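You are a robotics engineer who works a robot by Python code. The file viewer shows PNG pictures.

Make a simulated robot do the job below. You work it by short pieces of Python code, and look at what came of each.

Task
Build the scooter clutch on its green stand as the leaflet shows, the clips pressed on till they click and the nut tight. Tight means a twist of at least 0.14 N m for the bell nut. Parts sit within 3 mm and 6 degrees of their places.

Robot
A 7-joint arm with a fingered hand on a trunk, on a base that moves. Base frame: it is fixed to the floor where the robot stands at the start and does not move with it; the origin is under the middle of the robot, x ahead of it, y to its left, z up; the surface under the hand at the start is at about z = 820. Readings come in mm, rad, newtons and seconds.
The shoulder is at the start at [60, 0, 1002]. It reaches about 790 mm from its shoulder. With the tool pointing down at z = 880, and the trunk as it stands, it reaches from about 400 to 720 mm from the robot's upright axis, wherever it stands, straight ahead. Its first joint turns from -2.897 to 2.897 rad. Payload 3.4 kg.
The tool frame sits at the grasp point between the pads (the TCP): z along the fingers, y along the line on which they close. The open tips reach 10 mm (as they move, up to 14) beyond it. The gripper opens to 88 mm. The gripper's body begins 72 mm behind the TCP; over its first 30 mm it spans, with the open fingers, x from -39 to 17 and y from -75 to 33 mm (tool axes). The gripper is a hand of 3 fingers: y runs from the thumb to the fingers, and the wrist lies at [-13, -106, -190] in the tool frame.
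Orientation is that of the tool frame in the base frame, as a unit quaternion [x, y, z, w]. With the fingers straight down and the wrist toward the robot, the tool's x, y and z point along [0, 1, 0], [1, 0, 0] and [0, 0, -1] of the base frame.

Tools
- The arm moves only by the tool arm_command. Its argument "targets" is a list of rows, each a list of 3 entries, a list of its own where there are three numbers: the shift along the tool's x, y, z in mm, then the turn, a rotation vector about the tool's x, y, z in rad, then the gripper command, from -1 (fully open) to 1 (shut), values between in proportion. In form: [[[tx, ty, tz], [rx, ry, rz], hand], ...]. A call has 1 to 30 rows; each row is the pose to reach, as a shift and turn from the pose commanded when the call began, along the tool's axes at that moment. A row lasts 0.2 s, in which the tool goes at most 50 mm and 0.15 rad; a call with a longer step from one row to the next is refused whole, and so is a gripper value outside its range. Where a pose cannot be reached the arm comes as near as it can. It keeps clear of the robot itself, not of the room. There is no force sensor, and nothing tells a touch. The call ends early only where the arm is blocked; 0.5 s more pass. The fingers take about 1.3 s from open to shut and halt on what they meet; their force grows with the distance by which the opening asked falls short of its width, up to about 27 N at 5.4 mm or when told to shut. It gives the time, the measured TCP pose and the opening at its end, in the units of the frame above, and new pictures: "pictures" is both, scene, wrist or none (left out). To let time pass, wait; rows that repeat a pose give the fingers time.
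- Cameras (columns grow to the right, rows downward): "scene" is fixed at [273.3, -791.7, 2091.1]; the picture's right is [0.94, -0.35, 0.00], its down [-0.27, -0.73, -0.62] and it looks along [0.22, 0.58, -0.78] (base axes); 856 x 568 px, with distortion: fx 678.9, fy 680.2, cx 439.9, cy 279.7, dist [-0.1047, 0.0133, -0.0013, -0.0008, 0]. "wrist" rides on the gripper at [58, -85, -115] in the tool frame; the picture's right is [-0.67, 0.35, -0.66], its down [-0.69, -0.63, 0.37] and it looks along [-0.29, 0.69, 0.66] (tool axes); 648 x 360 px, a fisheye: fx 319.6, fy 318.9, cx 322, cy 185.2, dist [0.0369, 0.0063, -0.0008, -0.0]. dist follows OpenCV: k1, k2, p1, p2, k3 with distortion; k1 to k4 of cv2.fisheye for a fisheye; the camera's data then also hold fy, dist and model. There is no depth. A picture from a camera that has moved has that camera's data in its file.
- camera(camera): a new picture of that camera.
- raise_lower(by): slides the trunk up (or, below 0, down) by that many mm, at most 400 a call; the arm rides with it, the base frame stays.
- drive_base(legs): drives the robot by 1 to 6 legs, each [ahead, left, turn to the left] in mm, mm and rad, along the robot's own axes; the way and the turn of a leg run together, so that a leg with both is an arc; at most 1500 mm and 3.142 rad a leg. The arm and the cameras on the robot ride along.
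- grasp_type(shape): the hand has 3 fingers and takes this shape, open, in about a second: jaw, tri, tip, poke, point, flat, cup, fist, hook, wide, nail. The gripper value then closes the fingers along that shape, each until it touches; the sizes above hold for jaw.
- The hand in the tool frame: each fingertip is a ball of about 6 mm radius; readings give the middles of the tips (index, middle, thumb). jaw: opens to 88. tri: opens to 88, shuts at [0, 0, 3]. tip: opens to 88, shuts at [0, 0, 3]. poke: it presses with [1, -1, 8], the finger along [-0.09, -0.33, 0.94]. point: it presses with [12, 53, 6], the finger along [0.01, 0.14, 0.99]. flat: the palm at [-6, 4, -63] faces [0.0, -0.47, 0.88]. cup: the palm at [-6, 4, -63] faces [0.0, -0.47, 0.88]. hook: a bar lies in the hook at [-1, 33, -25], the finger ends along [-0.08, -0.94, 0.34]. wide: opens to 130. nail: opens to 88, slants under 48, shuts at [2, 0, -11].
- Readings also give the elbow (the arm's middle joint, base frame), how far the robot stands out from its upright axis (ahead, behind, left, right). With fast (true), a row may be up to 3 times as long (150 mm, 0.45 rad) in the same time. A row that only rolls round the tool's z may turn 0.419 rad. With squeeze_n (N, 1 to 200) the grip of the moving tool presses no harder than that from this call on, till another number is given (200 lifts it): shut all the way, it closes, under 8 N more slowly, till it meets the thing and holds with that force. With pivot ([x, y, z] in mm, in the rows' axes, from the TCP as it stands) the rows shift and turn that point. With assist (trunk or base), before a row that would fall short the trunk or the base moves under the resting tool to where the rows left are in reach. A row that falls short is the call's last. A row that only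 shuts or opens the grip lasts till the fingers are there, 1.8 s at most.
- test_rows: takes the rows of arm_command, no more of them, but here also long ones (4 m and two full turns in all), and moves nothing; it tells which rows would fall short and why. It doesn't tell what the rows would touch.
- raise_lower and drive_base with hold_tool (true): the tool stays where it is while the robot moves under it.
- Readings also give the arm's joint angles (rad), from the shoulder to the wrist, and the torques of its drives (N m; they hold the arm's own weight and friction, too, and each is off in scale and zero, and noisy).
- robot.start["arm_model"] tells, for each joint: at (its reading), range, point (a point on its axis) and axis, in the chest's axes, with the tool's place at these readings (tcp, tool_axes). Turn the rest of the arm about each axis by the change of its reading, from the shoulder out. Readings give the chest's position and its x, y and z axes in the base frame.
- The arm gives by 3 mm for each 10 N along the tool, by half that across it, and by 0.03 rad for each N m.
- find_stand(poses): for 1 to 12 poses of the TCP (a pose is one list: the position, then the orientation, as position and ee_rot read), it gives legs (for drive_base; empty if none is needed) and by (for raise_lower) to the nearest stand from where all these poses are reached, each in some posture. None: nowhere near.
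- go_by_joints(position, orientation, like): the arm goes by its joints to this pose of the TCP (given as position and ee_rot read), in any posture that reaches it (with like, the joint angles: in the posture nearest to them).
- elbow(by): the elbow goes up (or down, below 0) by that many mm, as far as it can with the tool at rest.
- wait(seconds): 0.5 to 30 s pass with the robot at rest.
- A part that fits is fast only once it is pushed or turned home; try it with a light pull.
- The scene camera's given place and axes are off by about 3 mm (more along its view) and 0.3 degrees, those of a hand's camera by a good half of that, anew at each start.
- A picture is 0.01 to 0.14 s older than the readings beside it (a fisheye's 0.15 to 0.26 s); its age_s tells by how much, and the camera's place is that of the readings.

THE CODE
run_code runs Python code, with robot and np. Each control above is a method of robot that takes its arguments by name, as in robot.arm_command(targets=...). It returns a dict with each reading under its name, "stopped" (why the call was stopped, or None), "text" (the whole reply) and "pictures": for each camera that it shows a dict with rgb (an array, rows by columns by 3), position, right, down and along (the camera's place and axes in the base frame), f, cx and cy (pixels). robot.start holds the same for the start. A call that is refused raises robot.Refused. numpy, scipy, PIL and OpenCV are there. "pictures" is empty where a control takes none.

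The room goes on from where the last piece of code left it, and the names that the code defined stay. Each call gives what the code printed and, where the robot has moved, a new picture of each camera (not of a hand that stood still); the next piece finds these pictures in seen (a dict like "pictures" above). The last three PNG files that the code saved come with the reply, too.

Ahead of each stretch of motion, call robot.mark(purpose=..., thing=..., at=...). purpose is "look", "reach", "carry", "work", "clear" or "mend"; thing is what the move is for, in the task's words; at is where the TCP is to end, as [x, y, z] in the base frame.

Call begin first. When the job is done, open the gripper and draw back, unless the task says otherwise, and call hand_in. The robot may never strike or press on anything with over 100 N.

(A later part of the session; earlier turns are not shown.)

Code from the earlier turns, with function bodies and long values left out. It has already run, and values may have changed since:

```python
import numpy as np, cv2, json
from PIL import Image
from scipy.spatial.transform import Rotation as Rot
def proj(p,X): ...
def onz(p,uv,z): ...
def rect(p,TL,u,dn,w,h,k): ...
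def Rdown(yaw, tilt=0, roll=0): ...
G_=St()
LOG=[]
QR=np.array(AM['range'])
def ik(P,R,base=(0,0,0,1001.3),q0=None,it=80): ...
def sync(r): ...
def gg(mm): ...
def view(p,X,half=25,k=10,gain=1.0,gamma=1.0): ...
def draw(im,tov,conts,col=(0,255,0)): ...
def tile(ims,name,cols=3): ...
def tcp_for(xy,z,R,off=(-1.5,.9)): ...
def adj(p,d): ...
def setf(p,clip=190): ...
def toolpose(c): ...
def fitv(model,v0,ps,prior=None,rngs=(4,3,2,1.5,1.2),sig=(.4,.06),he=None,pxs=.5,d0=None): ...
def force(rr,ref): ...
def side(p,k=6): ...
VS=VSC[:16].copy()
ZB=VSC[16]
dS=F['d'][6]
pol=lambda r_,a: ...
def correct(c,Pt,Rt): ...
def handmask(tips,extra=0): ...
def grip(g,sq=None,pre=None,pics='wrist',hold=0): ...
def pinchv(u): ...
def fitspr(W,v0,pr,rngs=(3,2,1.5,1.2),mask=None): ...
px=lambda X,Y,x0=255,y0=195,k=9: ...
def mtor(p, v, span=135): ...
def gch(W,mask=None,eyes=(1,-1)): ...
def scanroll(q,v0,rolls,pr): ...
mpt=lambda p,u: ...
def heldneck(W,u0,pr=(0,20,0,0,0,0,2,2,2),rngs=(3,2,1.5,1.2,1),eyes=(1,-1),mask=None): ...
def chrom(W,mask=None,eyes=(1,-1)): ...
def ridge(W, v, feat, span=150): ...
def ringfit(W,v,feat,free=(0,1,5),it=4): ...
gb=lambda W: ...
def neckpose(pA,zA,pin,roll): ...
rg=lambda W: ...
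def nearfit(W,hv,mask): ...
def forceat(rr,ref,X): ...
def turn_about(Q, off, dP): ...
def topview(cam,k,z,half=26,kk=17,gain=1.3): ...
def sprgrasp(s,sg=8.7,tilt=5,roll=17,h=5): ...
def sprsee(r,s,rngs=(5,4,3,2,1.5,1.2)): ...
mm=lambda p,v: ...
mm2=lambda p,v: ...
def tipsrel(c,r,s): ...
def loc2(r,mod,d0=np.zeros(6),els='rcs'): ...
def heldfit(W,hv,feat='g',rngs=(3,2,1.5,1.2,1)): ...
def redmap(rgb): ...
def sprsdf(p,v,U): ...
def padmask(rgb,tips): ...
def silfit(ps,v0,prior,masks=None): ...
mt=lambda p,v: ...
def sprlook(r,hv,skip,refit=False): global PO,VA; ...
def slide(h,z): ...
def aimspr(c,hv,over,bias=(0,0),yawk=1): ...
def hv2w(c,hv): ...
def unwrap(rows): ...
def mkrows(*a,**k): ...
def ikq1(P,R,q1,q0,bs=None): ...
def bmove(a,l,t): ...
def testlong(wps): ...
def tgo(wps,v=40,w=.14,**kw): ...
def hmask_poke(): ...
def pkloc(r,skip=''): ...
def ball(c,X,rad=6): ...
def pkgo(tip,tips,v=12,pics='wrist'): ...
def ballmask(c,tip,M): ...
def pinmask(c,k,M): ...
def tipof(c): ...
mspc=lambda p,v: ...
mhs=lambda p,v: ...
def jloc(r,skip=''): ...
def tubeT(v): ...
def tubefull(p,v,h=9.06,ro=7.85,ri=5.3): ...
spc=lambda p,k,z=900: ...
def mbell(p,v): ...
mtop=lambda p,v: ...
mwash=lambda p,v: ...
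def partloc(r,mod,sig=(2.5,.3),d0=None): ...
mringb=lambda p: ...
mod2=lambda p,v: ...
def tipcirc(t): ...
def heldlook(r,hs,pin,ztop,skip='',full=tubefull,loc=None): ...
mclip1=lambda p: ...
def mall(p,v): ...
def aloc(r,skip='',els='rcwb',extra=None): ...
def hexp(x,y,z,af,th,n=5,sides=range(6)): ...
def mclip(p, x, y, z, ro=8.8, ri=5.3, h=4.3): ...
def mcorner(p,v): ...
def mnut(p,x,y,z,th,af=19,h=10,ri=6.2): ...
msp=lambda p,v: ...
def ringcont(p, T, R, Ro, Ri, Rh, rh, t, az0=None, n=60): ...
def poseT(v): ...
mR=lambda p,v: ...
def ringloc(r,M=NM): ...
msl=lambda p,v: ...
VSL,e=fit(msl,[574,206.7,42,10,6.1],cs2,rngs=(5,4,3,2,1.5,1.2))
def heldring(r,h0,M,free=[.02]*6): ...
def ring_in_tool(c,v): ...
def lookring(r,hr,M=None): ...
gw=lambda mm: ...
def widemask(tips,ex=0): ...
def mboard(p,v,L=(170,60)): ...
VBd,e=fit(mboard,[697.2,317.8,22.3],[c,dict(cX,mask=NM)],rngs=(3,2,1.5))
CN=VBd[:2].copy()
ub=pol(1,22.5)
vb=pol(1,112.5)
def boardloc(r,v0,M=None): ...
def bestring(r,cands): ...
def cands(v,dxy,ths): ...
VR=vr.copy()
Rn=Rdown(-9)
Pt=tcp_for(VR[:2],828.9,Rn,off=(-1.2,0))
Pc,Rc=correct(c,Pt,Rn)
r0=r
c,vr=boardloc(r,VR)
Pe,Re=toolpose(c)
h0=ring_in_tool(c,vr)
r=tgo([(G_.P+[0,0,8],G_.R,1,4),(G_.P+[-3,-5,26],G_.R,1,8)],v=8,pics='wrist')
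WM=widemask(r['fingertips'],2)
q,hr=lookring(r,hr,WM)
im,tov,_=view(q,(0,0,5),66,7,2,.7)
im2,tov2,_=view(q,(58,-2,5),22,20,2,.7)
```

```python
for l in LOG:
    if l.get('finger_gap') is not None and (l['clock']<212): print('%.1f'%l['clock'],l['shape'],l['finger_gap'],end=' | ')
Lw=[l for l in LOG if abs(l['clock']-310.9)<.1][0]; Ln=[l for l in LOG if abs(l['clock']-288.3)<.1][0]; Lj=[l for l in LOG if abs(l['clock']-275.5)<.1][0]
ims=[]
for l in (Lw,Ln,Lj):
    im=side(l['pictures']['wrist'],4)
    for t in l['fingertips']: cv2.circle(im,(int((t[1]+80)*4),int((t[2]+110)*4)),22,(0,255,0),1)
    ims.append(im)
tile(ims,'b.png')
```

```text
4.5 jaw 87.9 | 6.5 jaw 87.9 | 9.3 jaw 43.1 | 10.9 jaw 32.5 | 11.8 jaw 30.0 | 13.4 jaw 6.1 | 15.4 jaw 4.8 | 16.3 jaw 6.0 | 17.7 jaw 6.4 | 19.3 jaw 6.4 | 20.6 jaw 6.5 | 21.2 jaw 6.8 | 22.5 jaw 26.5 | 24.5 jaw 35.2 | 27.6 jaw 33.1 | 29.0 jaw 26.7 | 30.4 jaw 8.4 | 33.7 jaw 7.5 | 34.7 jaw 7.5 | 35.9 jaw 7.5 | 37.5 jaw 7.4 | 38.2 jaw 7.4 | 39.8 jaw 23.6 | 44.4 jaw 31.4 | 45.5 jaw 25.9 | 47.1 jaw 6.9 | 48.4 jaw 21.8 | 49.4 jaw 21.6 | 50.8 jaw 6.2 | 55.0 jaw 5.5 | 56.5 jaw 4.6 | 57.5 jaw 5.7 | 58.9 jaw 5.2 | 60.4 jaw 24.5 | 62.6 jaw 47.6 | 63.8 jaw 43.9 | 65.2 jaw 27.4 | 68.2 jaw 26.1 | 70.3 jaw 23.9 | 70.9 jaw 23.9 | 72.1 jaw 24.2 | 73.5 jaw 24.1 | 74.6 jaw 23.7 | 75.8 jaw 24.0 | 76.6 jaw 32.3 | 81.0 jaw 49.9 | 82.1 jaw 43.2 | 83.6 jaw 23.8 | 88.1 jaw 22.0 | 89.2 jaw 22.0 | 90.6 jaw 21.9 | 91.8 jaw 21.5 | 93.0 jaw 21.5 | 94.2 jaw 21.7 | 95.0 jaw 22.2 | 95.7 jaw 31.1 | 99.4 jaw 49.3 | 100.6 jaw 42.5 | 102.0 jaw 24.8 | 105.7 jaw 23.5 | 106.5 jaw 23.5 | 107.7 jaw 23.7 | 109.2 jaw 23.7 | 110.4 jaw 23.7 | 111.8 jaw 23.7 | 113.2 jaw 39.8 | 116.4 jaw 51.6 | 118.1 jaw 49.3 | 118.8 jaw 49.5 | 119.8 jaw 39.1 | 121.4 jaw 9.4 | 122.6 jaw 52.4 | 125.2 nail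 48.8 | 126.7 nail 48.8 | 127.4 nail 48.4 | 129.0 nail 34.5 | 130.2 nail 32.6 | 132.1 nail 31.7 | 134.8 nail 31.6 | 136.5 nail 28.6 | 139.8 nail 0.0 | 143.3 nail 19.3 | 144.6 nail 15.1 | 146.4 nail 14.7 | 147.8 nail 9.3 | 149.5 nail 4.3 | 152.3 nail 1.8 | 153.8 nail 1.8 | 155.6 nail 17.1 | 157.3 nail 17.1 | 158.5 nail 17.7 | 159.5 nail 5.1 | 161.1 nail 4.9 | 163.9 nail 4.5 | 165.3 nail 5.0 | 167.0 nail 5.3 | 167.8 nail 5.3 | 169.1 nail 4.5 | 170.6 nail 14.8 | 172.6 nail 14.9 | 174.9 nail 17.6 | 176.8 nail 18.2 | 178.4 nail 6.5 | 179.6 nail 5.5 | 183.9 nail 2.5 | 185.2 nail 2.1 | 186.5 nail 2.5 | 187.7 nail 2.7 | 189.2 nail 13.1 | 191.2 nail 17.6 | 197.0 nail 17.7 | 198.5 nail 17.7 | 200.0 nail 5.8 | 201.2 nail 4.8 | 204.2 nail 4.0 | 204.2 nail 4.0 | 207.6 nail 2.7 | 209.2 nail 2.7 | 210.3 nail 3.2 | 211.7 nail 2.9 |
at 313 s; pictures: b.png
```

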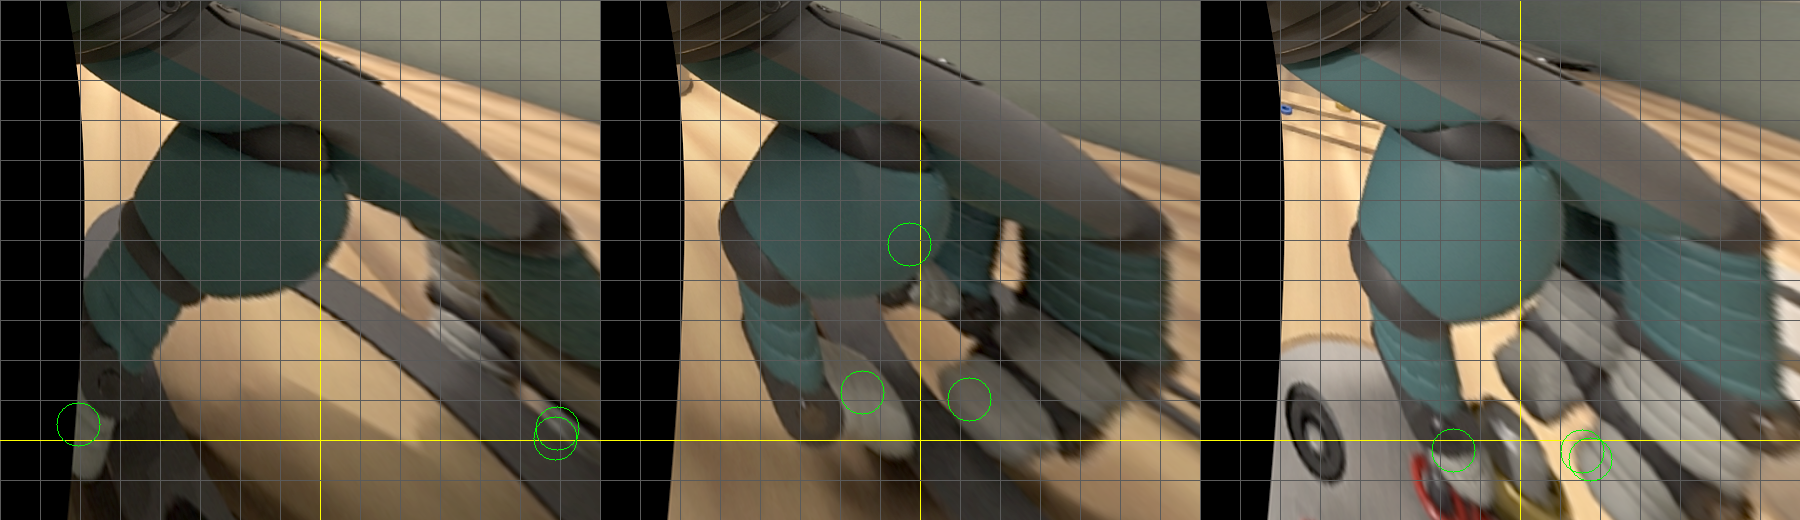

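```python
c,vr=bestring(r,[np.r_[VR[:2]+o_,ZB,30.3+a,VR[4:]] for o_ in([-10,0],[-10,-5],[-14,2],[-6,-3]) for a in(0,4)])
print(r['stands out'],r['robot x, y, heading'],r['chest position'],r['elbow'])
S=adj(robot.camera(camera='scene')['pictures']['scene'],dS)
Image.fromarray(cv2.resize(S['rgb'][60:568,0:520],None,fx=2.4,fy=2.4,interpolation=cv2.INTER_CUBIC)).save('a.png')
def quat(R): return Rot.from_matrix(R).as_quat().round(5).tolist()
Gp=vr[:2]+pol(45.3,105)
print(robot.find_stand(poses=[[*Gp,837.]+quat(Rdown(-75)),[*Gp,900.]+quat(Rdown(-75))])['text'])
```

```text
loc [-0.94 -2.81  0.02 -0.11 -0.03  0.01] [0.17] [665.49 280.25 853.13] ring [656.11 285.28 833.28  29.52] uv -50.42549818782298 -16.009559577462298 tips z [16.32 16.94 16.49]
[692.0, 257.0, 353.0, 270.0] [164.5, -175.7, 0.395] [163.6, -175.8, 1002.6] [331.1, 76.4, 1072.6]
legs: [[150.0, 225.0, 0.0]]
by: 100.0
at 315 s; pictures: scene, wrist, b.png, a.png
```

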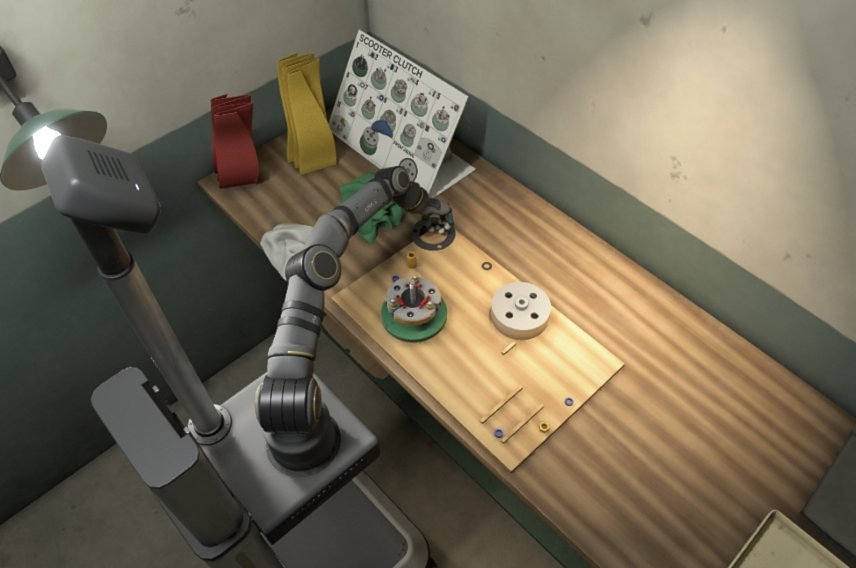

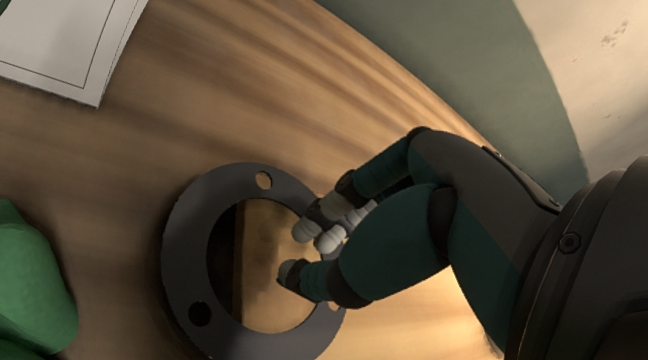

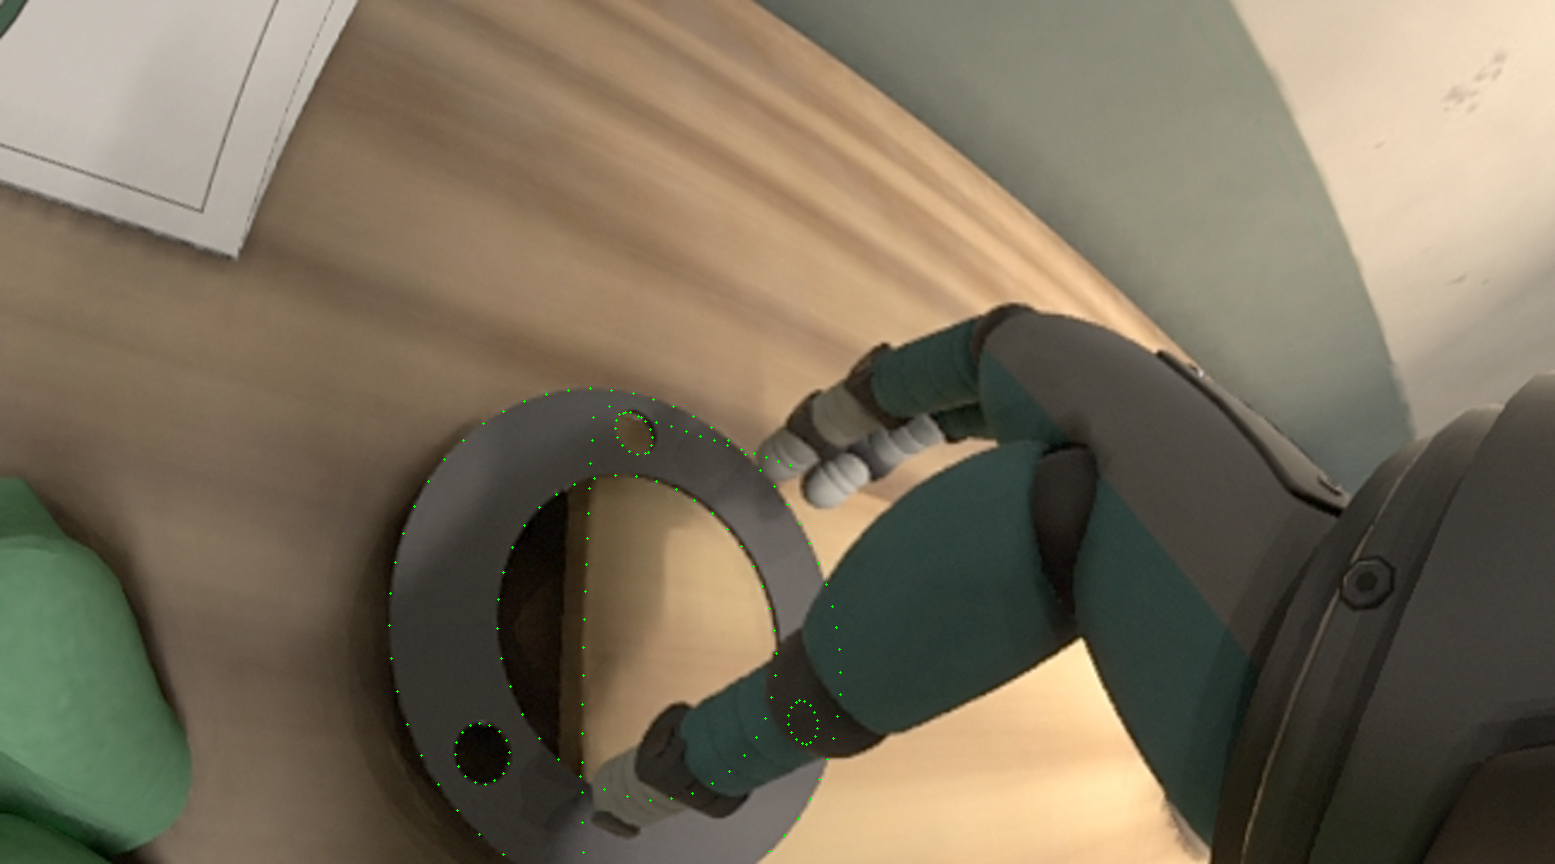

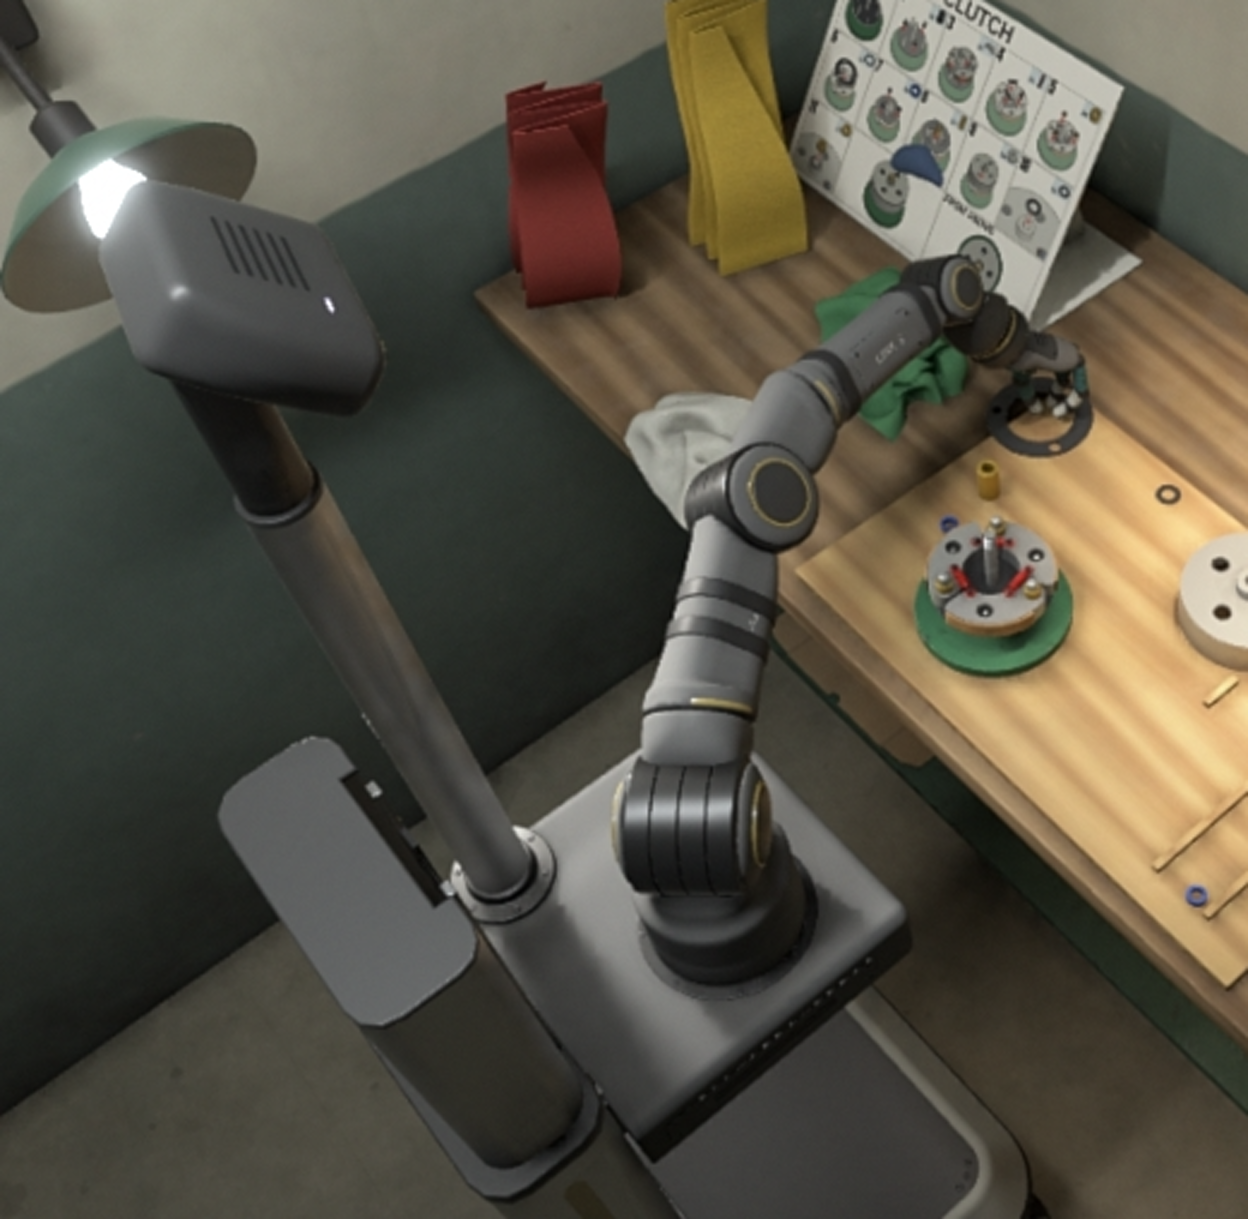

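```python
B0=np.array([164.5,-175.7]); 
def uvb(X): X=np.ravel(X); return np.array([(X[:2]-B0)@ub,(X[:2]-B0)@vb,X[2]]).round(0)
pp=lambda x,y:(x/2.4,y/2.4+60)
for z in(600,650,700,750,800): print(z,uvb(onz(S,pp(908,915),z)),uvb(onz(S,pp(755,752),z)),uvb(onz(S,pp(648,1130),z)),uvb(onz(S,pp(505,875),z)))
for z in(150,250,350): print(z,uvb(onz(S,pp(875,990),z)),uvb(onz(S,pp(1025,1165),z)))
print('table',[uvb(onz(S,pp(*a),823)) for a in[(476,292),(780,605),(1247,1020)]])
print('drawer',[[uvb(onz(S,pp(*a),z)) for a in[(775,640),(915,765)]] for z in(780,700,650)])
print('wall foot',uvb(onz(S,pp(0,1118),0)),uvb(onz(S,pp(650,665),0)))
print([ (round(l['clock']),l['stands out']) for l in LOG[::25]])
for ph,ps in((133,-47),(130,-45),(125,-50)):
    Gp=vr[:2]+pol(45.3,ph); print(robot.find_stand(poses=[[*Gp,837.]+quat(Rdown(ps)),[*Gp,880.]+quat(Rdown(ps))])['text'])
    for sh in((40,40),(60,40),(60,60),(80,60),(40,100)):
        bs=(*(B0+sh[0]*ub+sh[1]*vb),.395,1002.6); qq,e=ik(np.r_[Gp,837],Rdown(ps),bs,G_.last['joint angles']); print(sh,round(e,1),qq.round(2))
```

```text
600 [231.  -3. 600.] [231. 250. 600.] [-84.  -6. 600.] [-44. 306. 600.]
650 [218. -23. 650.] [219. 221. 650.] [-86. -27. 650.] [-47. 275. 650.]
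700 [206. -44. 700.] [206. 192. 700.] [-87. -47. 700.] [-50. 245. 700.]
750 [194. -64. 750.] [194. 163. 750.] [-89. -67. 750.] [-53. 214. 750.]
800 [182. -85. 800.] [182. 134. 800.] [-91. -88. 800.] [-56. 183. 800.]
150 [244. 130. 150.] [ 235. -158.  150.]
250 [225.  92. 250.] [ 216. -182.  250.]
350 [205.  54. 350.] [ 197. -205.  350.]
table [array([299., 824., 823.]), array([292., 236., 823.]), array([ 317., -352.,  823.])]
drawer [[array([277., 234., 780.]), array([288.,  34., 780.])], [array([302., 286., 700.]), array([313.,  73., 700.])], [array([317., 318., 650.]), array([329.,  98., 650.])]]
wall foot [-723.  827.    0.] [349. 832.   0.]
[(4, [654.0, 245.0, 515.0, 237.0]), (47, [697.0, 257.0, 281.0, 312.0]), (91, [527.0, 257.0, 281.0, 270.0]), (129, [473.0, 257.0, 281.0, 270.0]), (175, [414.0, 258.0, 281.0, 270.0]), (219, [576.0, 257.0, 281.0, 270.0]), (267, [368.0, 258.0, 281.0, 315.0])]
legs: [[75.0, 225.0, 0.0]]
by: 0.0
(40, 40) 0.1 [-0.78  1.41 -0.95  0.37  0.3   1.6   1.71]
(60, 40) 0.0 [-0.97  1.29 -0.98  0.73  0.29  1.46  1.68]
(60, 60) 0.0 [-1.01  1.25 -0.99  0.88  0.28  1.37  1.64]
(80, 60) 0.0 [-1.11  1.19 -1.01  1.04  0.27  1.32  1.64]
(40, 100) 0.0 [-0.95  1.23 -0.99  0.93  0.28  1.3   1.57]
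legs: [[75.0, 225.0, 0.0]]
by: 0.0
(40, 40) 0.1 [-0.81  1.39 -0.96  0.43  0.29  1.55  1.67]
(60, 40) 0.0 [-0.98  1.29 -0.97  0.75  0.28  1.43  1.65]
(60, 60) 0.0 [-1.02  1.24 -0.99  0.9   0.28  1.35  1.61]
(80, 60) 0.0 [-1.11  1.18 -1.    1.05  0.27  1.29  1.62]
(40, 100) 0.0 [-0.96  1.22 -0.99  0.95  0.27  1.27  1.54]
legs: [[150.0, 150.0, 0.0]]
by: 100.0
(40, 40) 11.8 [-0.73  1.45 -0.92  0.25  0.28  1.67  1.77]
(60, 40) 0.0 [-0.87  1.36 -0.96  0.53  0.3   1.57  1.74]
(60, 60) 0.0 [-0.94  1.29 -0.98  0.74  0.29  1.47  1.69]
(80, 60) 0.0 [-1.05  1.23 -1.    0.93  0.29  1.39  1.69]
(40, 100) 0.0 [-0.89  1.27 -0.99  0.8   0.29  1.39  1.62]
at 315 s; pictures: scene, wrist
```

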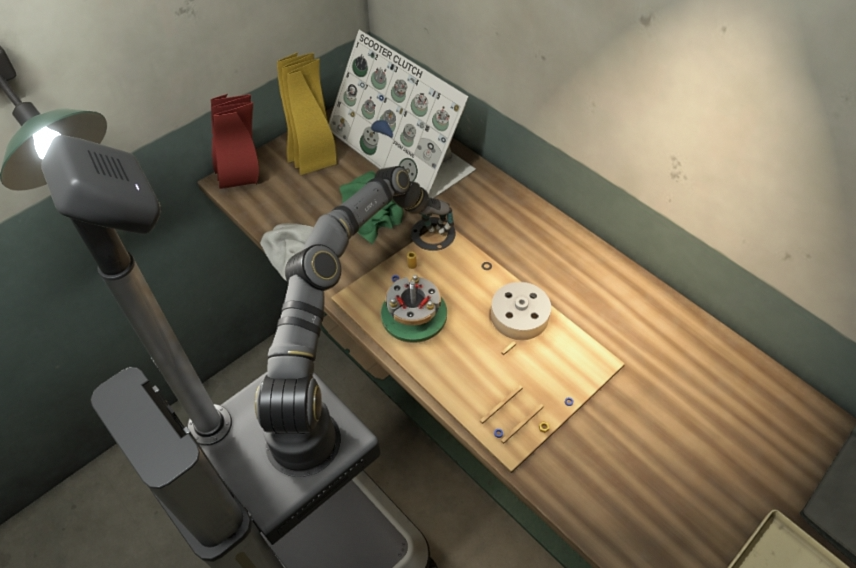

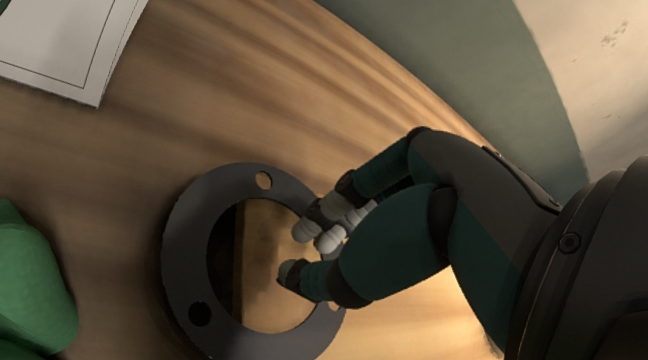

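```python
print(QR.T)
def chain(bs,poses,q0):
    out=[];q=np.array(q0)
    for (P0,p0),(P1,p1) in zip(poses[:-1],poses[1:]):
        for t in np.linspace(0,1,9)[1:]: q,e=ik(np.array(P0)*(1-t)+np.array(P1)*t,Rdown(p0*(1-t)+p1*t),bs,q,it=30)
        out.append((round(e,1),q.round(2)))
    return out
for sh in((30,140),(40,120),(20,180)):
    bs=(*(B0+sh[0]*ub+sh[1]*vb),.395,1002.6); Gp=vr[:2]+pol(45.3,126); Ga=VS[:2]+pol(45.3,161)
    print(sh)
    for o in chain(bs,[(G_.P,-9),([*Gp,837],-54),([*Ga,975],-19),([*Ga,915],-19),([524,183,842],-60),([594,-268,842],-45),([759,-254,842],-20),([685,-289,842],-25),([754,-17,885],0)],G_.last['joint angles']): print('  ',o)
```

```text
[[-2.86 -1.47 -2.57  0.03 -2.86 -2.01 -3.  ]
 [ 2.86  2.06  2.57  2.57  2.86  2.01  3.  ]]
(30, 140)
   (np.float64(0.0), array([-0.85,  1.28, -1.03,  0.84,  0.33,  1.37,  1.6 ]))
   (np.float64(0.0), array([-2.42,  0.6 , -2.45,  2.4 , -0.05,  0.71,  0.73]))
   (np.float64(1.0), array([-2.3 ,  0.53, -2.26,  2.52, -0.1 ,  0.5 ,  0.87]))
   (np.float64(0.0), array([-1.36,  0.84, -1.18,  1.91,  0.15,  0.96,  1.64]))
   (np.float64(0.0), array([ 0.59,  0.41, -0.39,  2.  , -0.13,  0.14,  0.4 ]))
   (np.float64(0.0), array([ 0.93,  0.86,  0.15,  1.2 , -0.1 ,  0.44, -0.05]))
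   (np.float64(0.0), array([ 1.09,  0.67,  0.18,  1.53, -0.06,  0.3 , -0.1 ]))
   (np.float64(0.0), array([ 0.57,  0.58,  0.19,  1.54, -0.17,  0.39,  0.08]))
(40, 120)
   (np.float64(0.0), array([-0.89,  1.28, -1.03,  0.84,  0.33,  1.4 ,  1.63]))
   (np.float64(0.0), array([-2.49,  0.64, -2.44,  2.42, -0.06,  0.75,  0.81]))
   (np.float64(6.6), array([-2.36,  0.56, -2.23,  2.52, -0.09,  0.56,  0.93]))
   (np.float64(0.0), array([-1.42,  0.85, -1.19,  1.91,  0.17,  1.  ,  1.68]))
   (np.float64(0.0), array([ 0.51,  0.35, -0.46,  2.09, -0.21,  0.11,  0.49]))
   (np.float64(0.0), array([ 0.95,  0.78,  0.18,  1.36, -0.15,  0.38,  0.01]))
   (np.float64(0.0), array([ 1.11,  0.6 ,  0.21,  1.66, -0.12,  0.25, -0.04]))
   (np.float64(0.0), array([ 0.56,  0.52,  0.2 ,  1.63, -0.24,  0.36,  0.17]))
(20, 180)
   (np.float64(0.0), array([-0.81,  1.25, -1.04,  0.92,  0.33,  1.29,  1.53]))
   (np.float64(0.0), array([-2.3 ,  0.54, -2.48,  2.38, -0.02,  0.64,  0.58]))
   (np.float64(0.0), array([-2.17,  0.46, -2.29,  2.49, -0.08,  0.42,  0.71]))
   (np.float64(0.0), array([-1.27,  0.83, -1.19,  1.94,  0.15,  0.89,  1.56]))
   (np.float64(0.0), array([ 0.73,  0.51, -0.3 ,  1.81, -0.  ,  0.2 ,  0.24]))
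   (np.float64(0.0), array([ 0.92,  1.04,  0.1 ,  0.87,  0.  ,  0.59, -0.16]))
   (np.float64(0.0), array([ 1.07,  0.81,  0.13,  1.29,  0.04,  0.41, -0.21]))
   (np.float64(0.0), array([ 0.62,  0.68,  0.17,  1.37, -0.06,  0.46, -0.08]))
at 315 s; pictures: none, as the robot has not moved
```

```python
S0=[l for l in LOG if 'S' in l and abs(l['clock']-263.6)<.2][0]['S']
b0=onz(S0,(427,199),823)[0]; b1=onz(S0,(329,127),823)[0]; e=(b1-b0)/np.linalg.norm(b1-b0); print(b0,b1,np.degrees(np.arctan2(e[1],e[0])))
best=min((abs((onz(S0,(467,96),z)[0]-b0)@e),z) for z in range(900,1200,2)); t0=onz(S0,(467,96),best[1])[0]; print(best,t0)
nL=np.cross(e,t0-b0); nL/=np.linalg.norm(nL); nL*=np.sign(nL[2])
Gp=vr[:2]+pol(45.3,126); Rg=Rdown(-54); Pg=np.r_[Gp,837]
for nm,X in(('cam',[58,-85,-115]),('wrist',[-13,-106,-190]),('knuckle',[0,-44,-43]),('body',[17,-75,-72]),('body2',[-39,-75,-72])): w_=Pg+Rg@X; print(nm,w_,'to leaflet',(w_-b0)@nL)
Lk=[l for l in LOG if abs(l['clock']-304.2)<.1][0]['W']; Lm=[l for l in LOG if abs(l['clock']-302.0)<.1][0]['W']
ims=[]
for z in(835,855):
  for cam in(S0,Lk,Lm):
    im=rect(cam,np.array([540,440,z]),np.array([1.,0,0]),np.array([0,-1.,0]),120,120,4); im=(np.clip(im/255.*1.6,0,1)**.8*255).astype(np.uint8)
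    for x in range(550,660,25): cv2.line(im,((x-540)*4,0),((x-540)*4,480),(255,0,0),1)
    for y in range(425,320,-25): cv2.line(im,(0,(440-y)*4),(480,(440-y)*4),(255,0,0),1)
    ims.append(im)
tile(ims,'b.png')
```

```text
[686.72 414.52 823.  ] [519.17 794.66 823.  ] 113.78629338930554
(np.float64(0.10937940791839851), 1078) [ 815.14  471.   1078.  ]
cam [626.45 424.78 952.  ] to leaflet 106.88112431185883
wrist [ 556.66  400.04 1027.  ] to leaflet 207.7245120141917
knuckle [603.62 357.52 880.  ] to leaflet 114.24297697765743
body [599.15 392.59 909.  ] to leaflet 119.41012030010654
body2 [553.85 359.68 909.  ] to leaflet 167.364510500894
at 315 s; pictures: b.png
```

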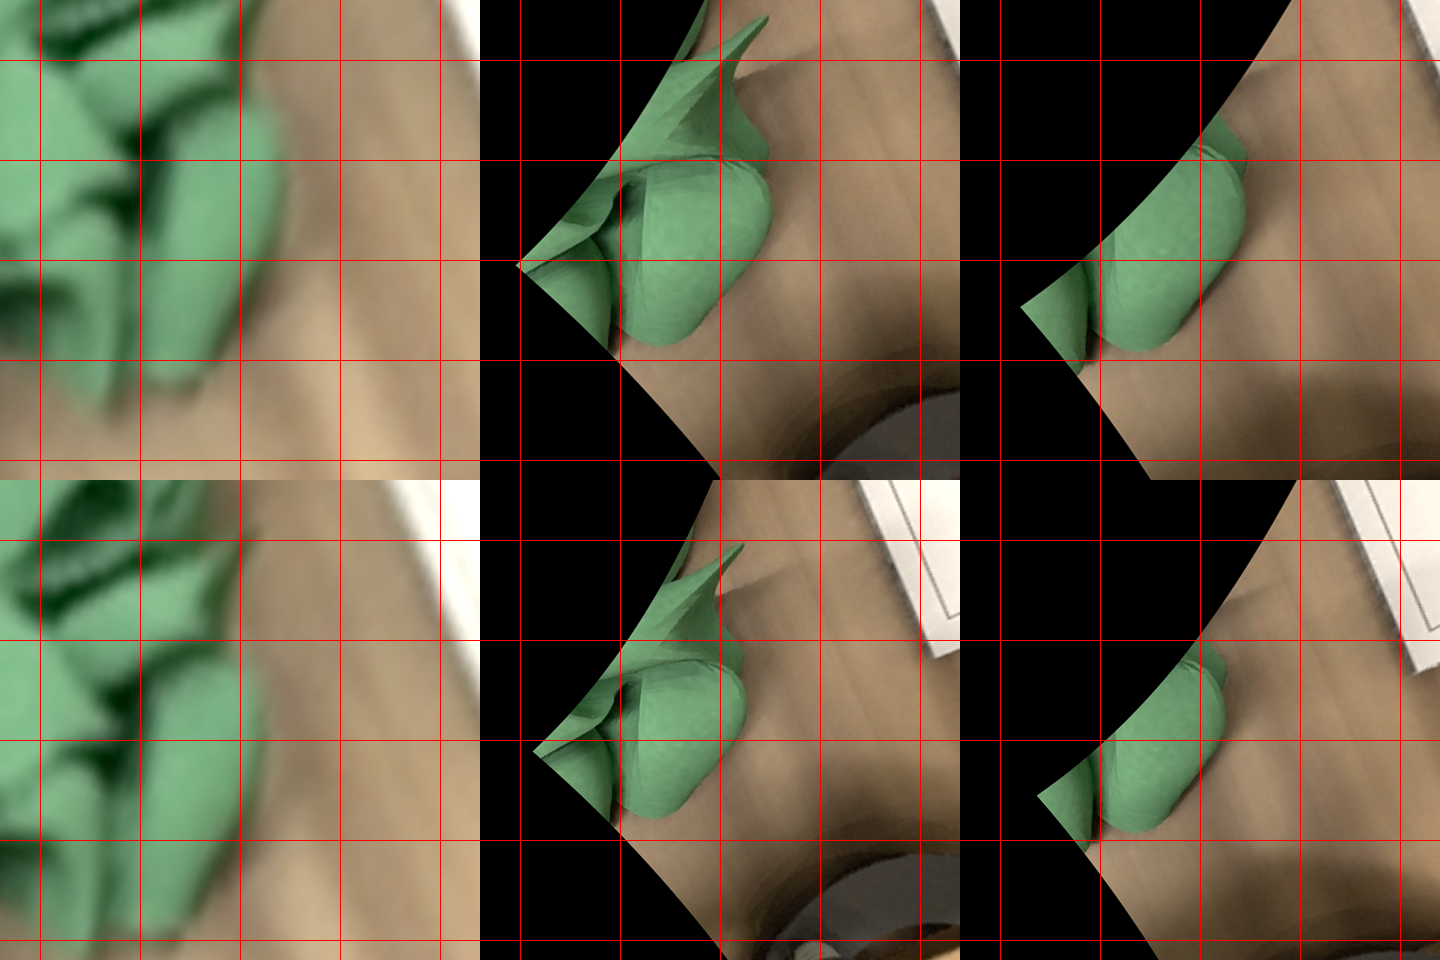

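```python
VR=vr.copy()
robot.mark(purpose='mend',thing='side-plate ring',at=Pg.round(1).tolist())
r=tgo([(G_.P+[-8,6,14],Rdown(-12),gw(60))],v=10,pics='wrist')
rr=robot.grasp_type(shape='jaw'); G_.g=-1
rr=robot.drive_base(legs=[[30,140,0]],hold_tool=True); print(rr['stopped'],rr['robot x, y, heading'],rr['position'],rr['joint angles'],rr['chest position']); sync(rr)
```

```text
t 316.7 aim [657.58 290.07 867.9 ] est-aim [ 0.96 -0.59  0.08] rerr [-0.14  0.18 -0.18] gap 61.1 None
   tips [[4.8, 35.5, 5.0], [-10.2, 35.7, 3.6], [-0.5, -35.9, 2.9]] q [-0.805, 1.237, -0.876, 0.646, 0.253, 1.119, 1.094] tau [-0.37, -16.68, -4.74, -3.52, -0.27, -0.22, -0.03]
None [137.5, -35.0, 0.404] [658.6, 290.2, 867.4] [-0.913, 0.892, -0.927, 1.419, 0.246, 0.675, 0.812] [136.6, -34.9, 1001.8]
at 321 s; pictures: scene, wrist
```

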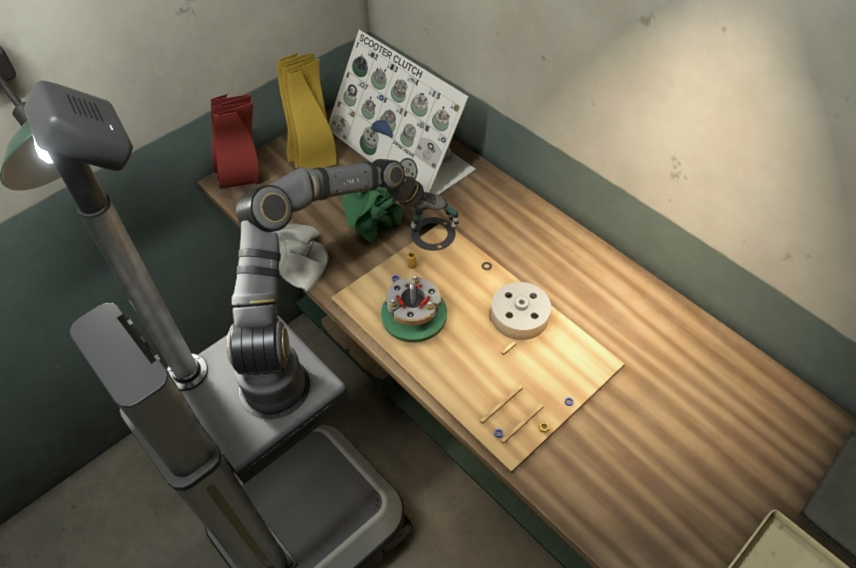

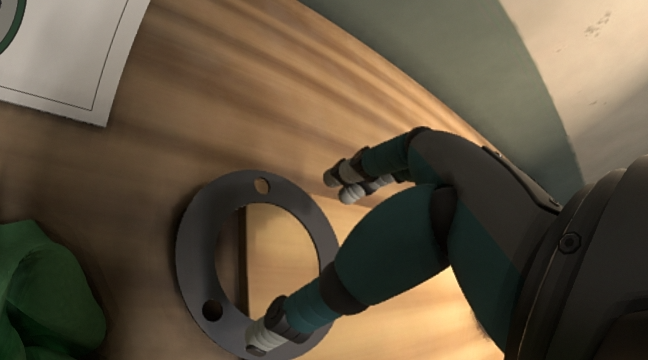

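```python
Gp=VR[:2]+pol(44.9,126); Rg=Rdown(-54); Pn=tcp_for(Gp,850,Rg,off=(-1.5,-.5))
r=tgo([(Pn+[0,0,10],Rg,gg(30)),(Pn,Rg,gg(26),5)],v=12,w=.13,pics='both')
JM=handmask(r['fingertips'],4); JM[:3]=1; JM[-3:]=1
W=r['W']; W['mask']=JM; setf(W,255)
f=fitv(lambda p,x: mR(p,x)+mboard(p,VBd,(120,20))[:1],VR,[W],prior=[50]*11,sig=(4,.3),rngs=(12,9,7,5,4,3,2,1.5,1.2)); c=f['cams'][0]; Pe,Re=toolpose(c); print(f['d'],f['med'],Pe-Pn)
tp=Pe+np.array(r['fingertips'])@Re.T; print(tp,np.linalg.norm(tp[:,:2]-VR[:2],axis=1),(tp[:,:2]-CN)@vb)
im2=cv2.resize(c['rgb'],None,fx=2.4,fy=2.4,interpolation=cv2.INTER_CUBIC); im2=((im2/255.)**.7*255).astype(np.uint8); draw(im2,lambda X:(proj(c,X)+.5)*2.4-.5,mR(c,VR)+mboard(c,VBd)+msl(c,VSL)); tile([im2],'b.png',1)
```

```text
t 323.8 aim [631.23 322.08 850.  ] est-aim [ 0.47 -0.05 -1.19] rerr [-0.07  0.22 -0.11] gap 25.4 None
   tips [[5.0, 19.5, 2.8], [-9.8, 19.6, 3.0], [-0.9, -20.3, 3.3]] q [-0.817, 1.257, -1.028, 0.81, 0.316, 1.405, 1.587] tau [-0.65, -16.32, -6.1, -2.57, -0.42, -0.13, -0.03]
[[ 0.09 -2.56  1.89 -0.12 -0.02 -0.12]] [0.17] [ 0.38 -2.86  0.92]
[[647.06 306.32 848.12]
 [635.11 297.58 847.97]
 [618.99 335.15 847.61]] [22.91 24.34 62.17] [ 6.9   3.39 44.27]
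at 324 s; pictures: scene, wrist, b.png
```

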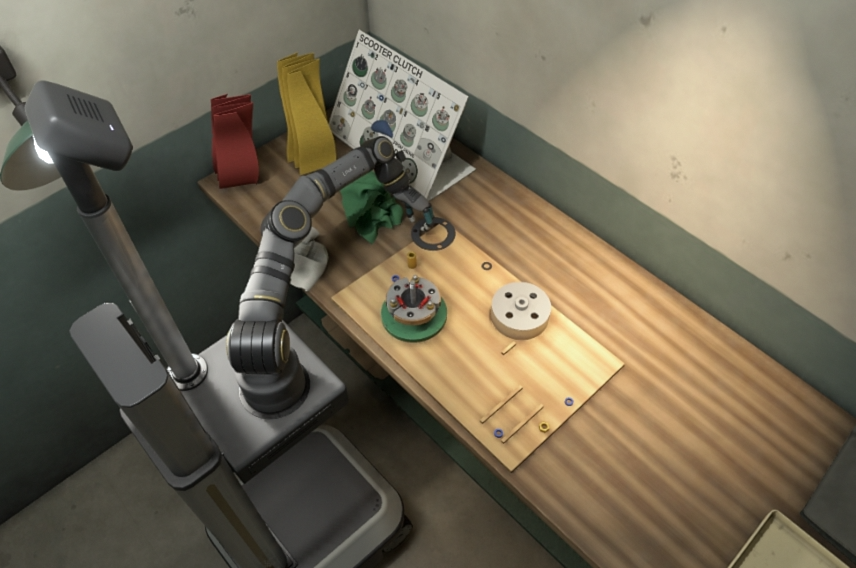

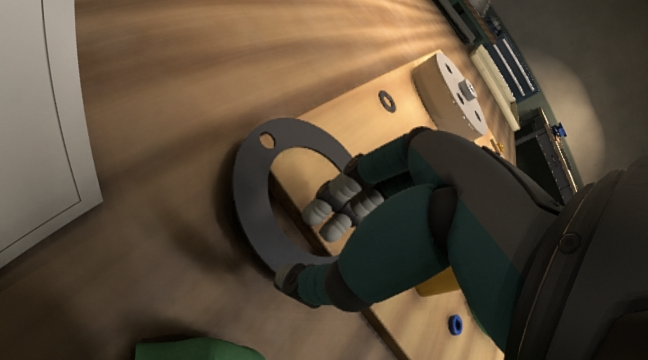

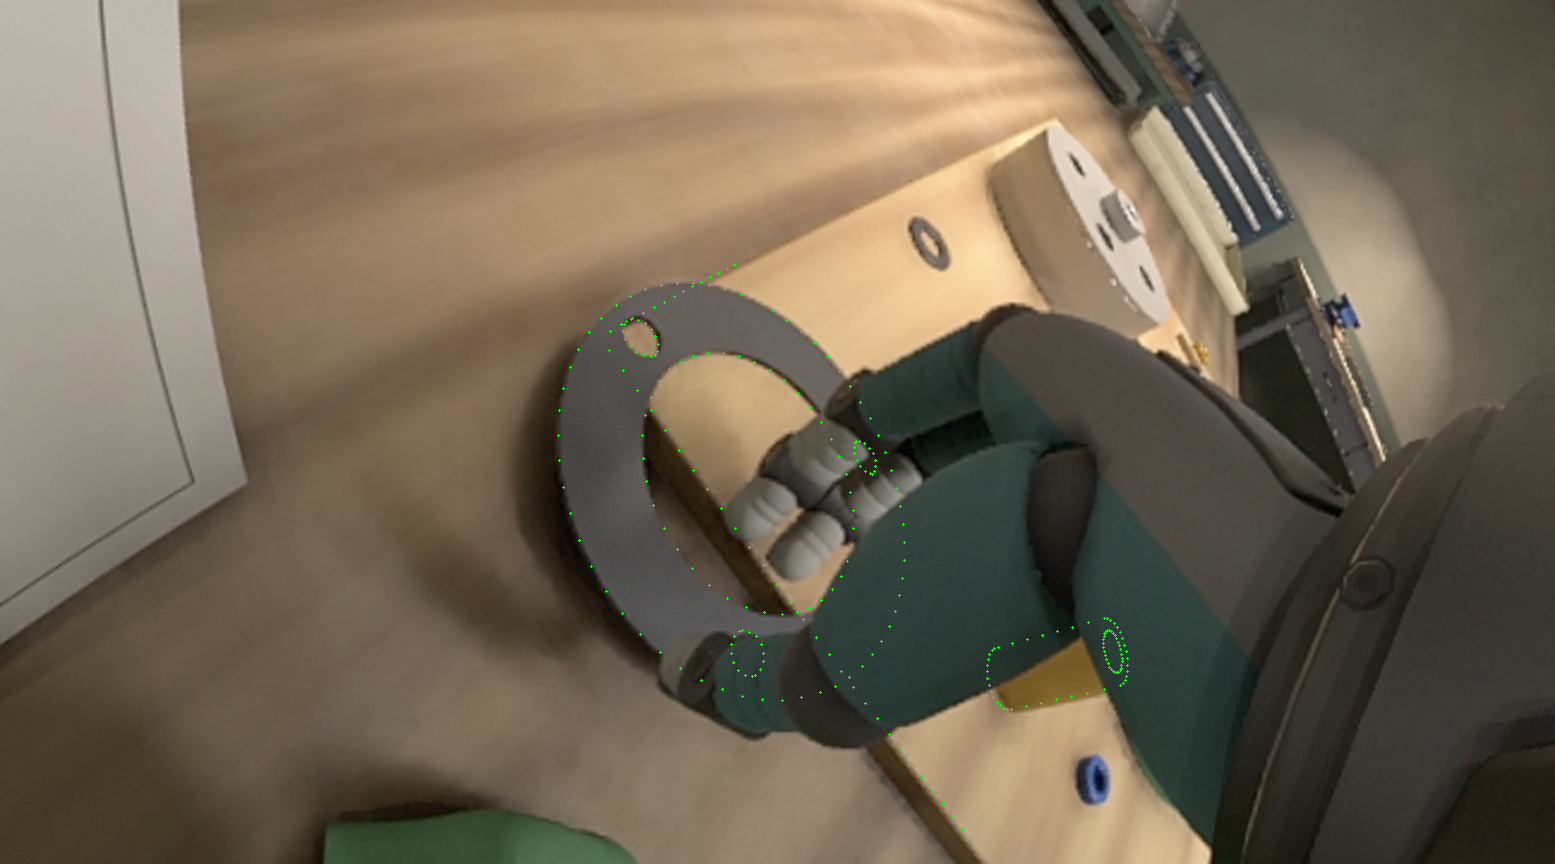

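```python
import inspect
print(G_.P,G_.g,G_.R.round(3))
print(Gp,Rg.round(3),Pn)
r=G_.last
print(r['fingertips'],r['position'])
Pe,Re=toolpose(c); print(Pe,Rot.from_matrix(Re@Rg.T).as_rotvec()*57.3)
print(VR,VBd)
from PIL import Image
Image.fromarray(c['rgb']).resize((1296,720),Image.BICUBIC).save('w.png')
```

```text
[631.41 322.06 849.52] 0.40909090909090906 [[ 0.81  0.59 -0.  ]
 [ 0.59 -0.81 -0.  ]
 [-0.   -0.   -1.  ]]
[629.72 321.6 ] [[ 0.81  0.59  0.  ]
 [ 0.59 -0.81  0.  ]
 [ 0.    0.   -1.  ]] [631.23 322.08 850.  ]
[[5.0, 19.5, 2.8], [-9.8, 19.6, 3.0], [-0.9, -20.3, 3.3]] [631.8, 322.3, 848.4]
[631.6  319.22 850.92] [-0.14  0.12 -0.2 ]
[656.11 285.28 833.28  29.52   0.    -0.01  55.45  35.15  45.58   5.46   1.47] [696.57 319.36  22.62]
at 324 s; pictures: w.png
```

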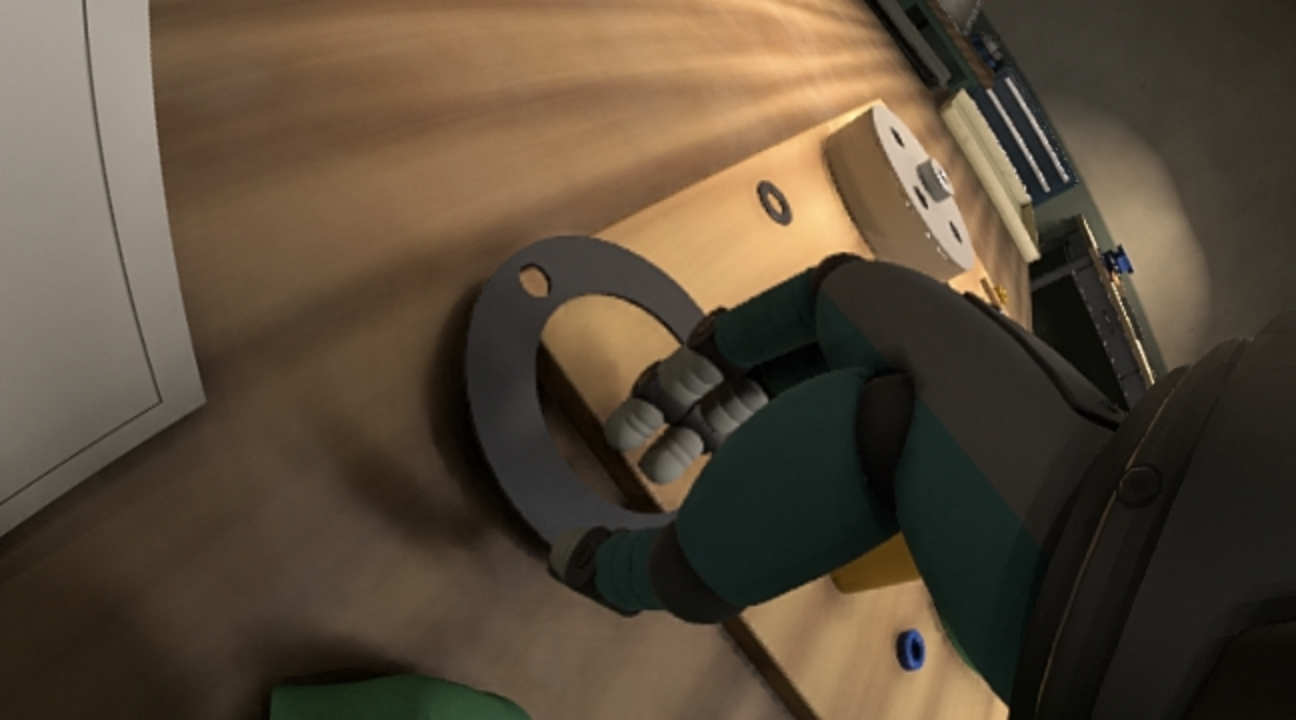

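```python
Pt=Pn+np.r_[pol(.6,126),0]; Pt[2]=845.5
P,R=correct(c,Pt,Rg)
robot.mark(purpose='reach',thing='side plate',at=[float(x) for x in np.r_[Pt[:2],837]])
r=tgo([(P,R,G_.g)],v=3,pics='both')
ref=r
c=ringloc(r,JM)
Pe,Re=toolpose(c); print(Pe-Pt)
tp=Pe+np.array(r['fingertips'])@Re.T
print(np.linalg.norm(tp[:,:2]-VR[:2],axis=1),(tp[:,:2]-VBd[:2])@pol(1,112.6),tp[:,2])
Image.fromarray(c['rgb']).resize((1296,720),Image.BICUBIC).save('w.png')
```

```text
t 324.8 aim [630.68 325.4  844.1 ] est-aim [-0.63 -1.04  1.78] rerr [-0.15  0.14 -0.27] gap 25.4 None
   tips [[5.0, 19.5, 2.8], [-9.8, 19.6, 3.0], [-0.9, -20.3, 3.3]] q [-0.813, 1.269, -1.025, 0.791, 0.318, 1.41, 1.597] tau [-0.55, -15.42, -5.89, -2.64, -0.38, -0.09, 0.01]
loc [ 0.26 -2.22  0.83 -0.08 -0.02 -0.08] [0.15] [630.22 321.98 846.86] tips [[645.67 309.09 844.03]
 [617.61 337.92 843.58]]
[-0.66 -0.58  1.36]
[26.   26.99 65.22] [10.07  6.6  47.47] [844.03 843.86 843.58]
at 325 s; pictures: scene, wrist, w.png
```

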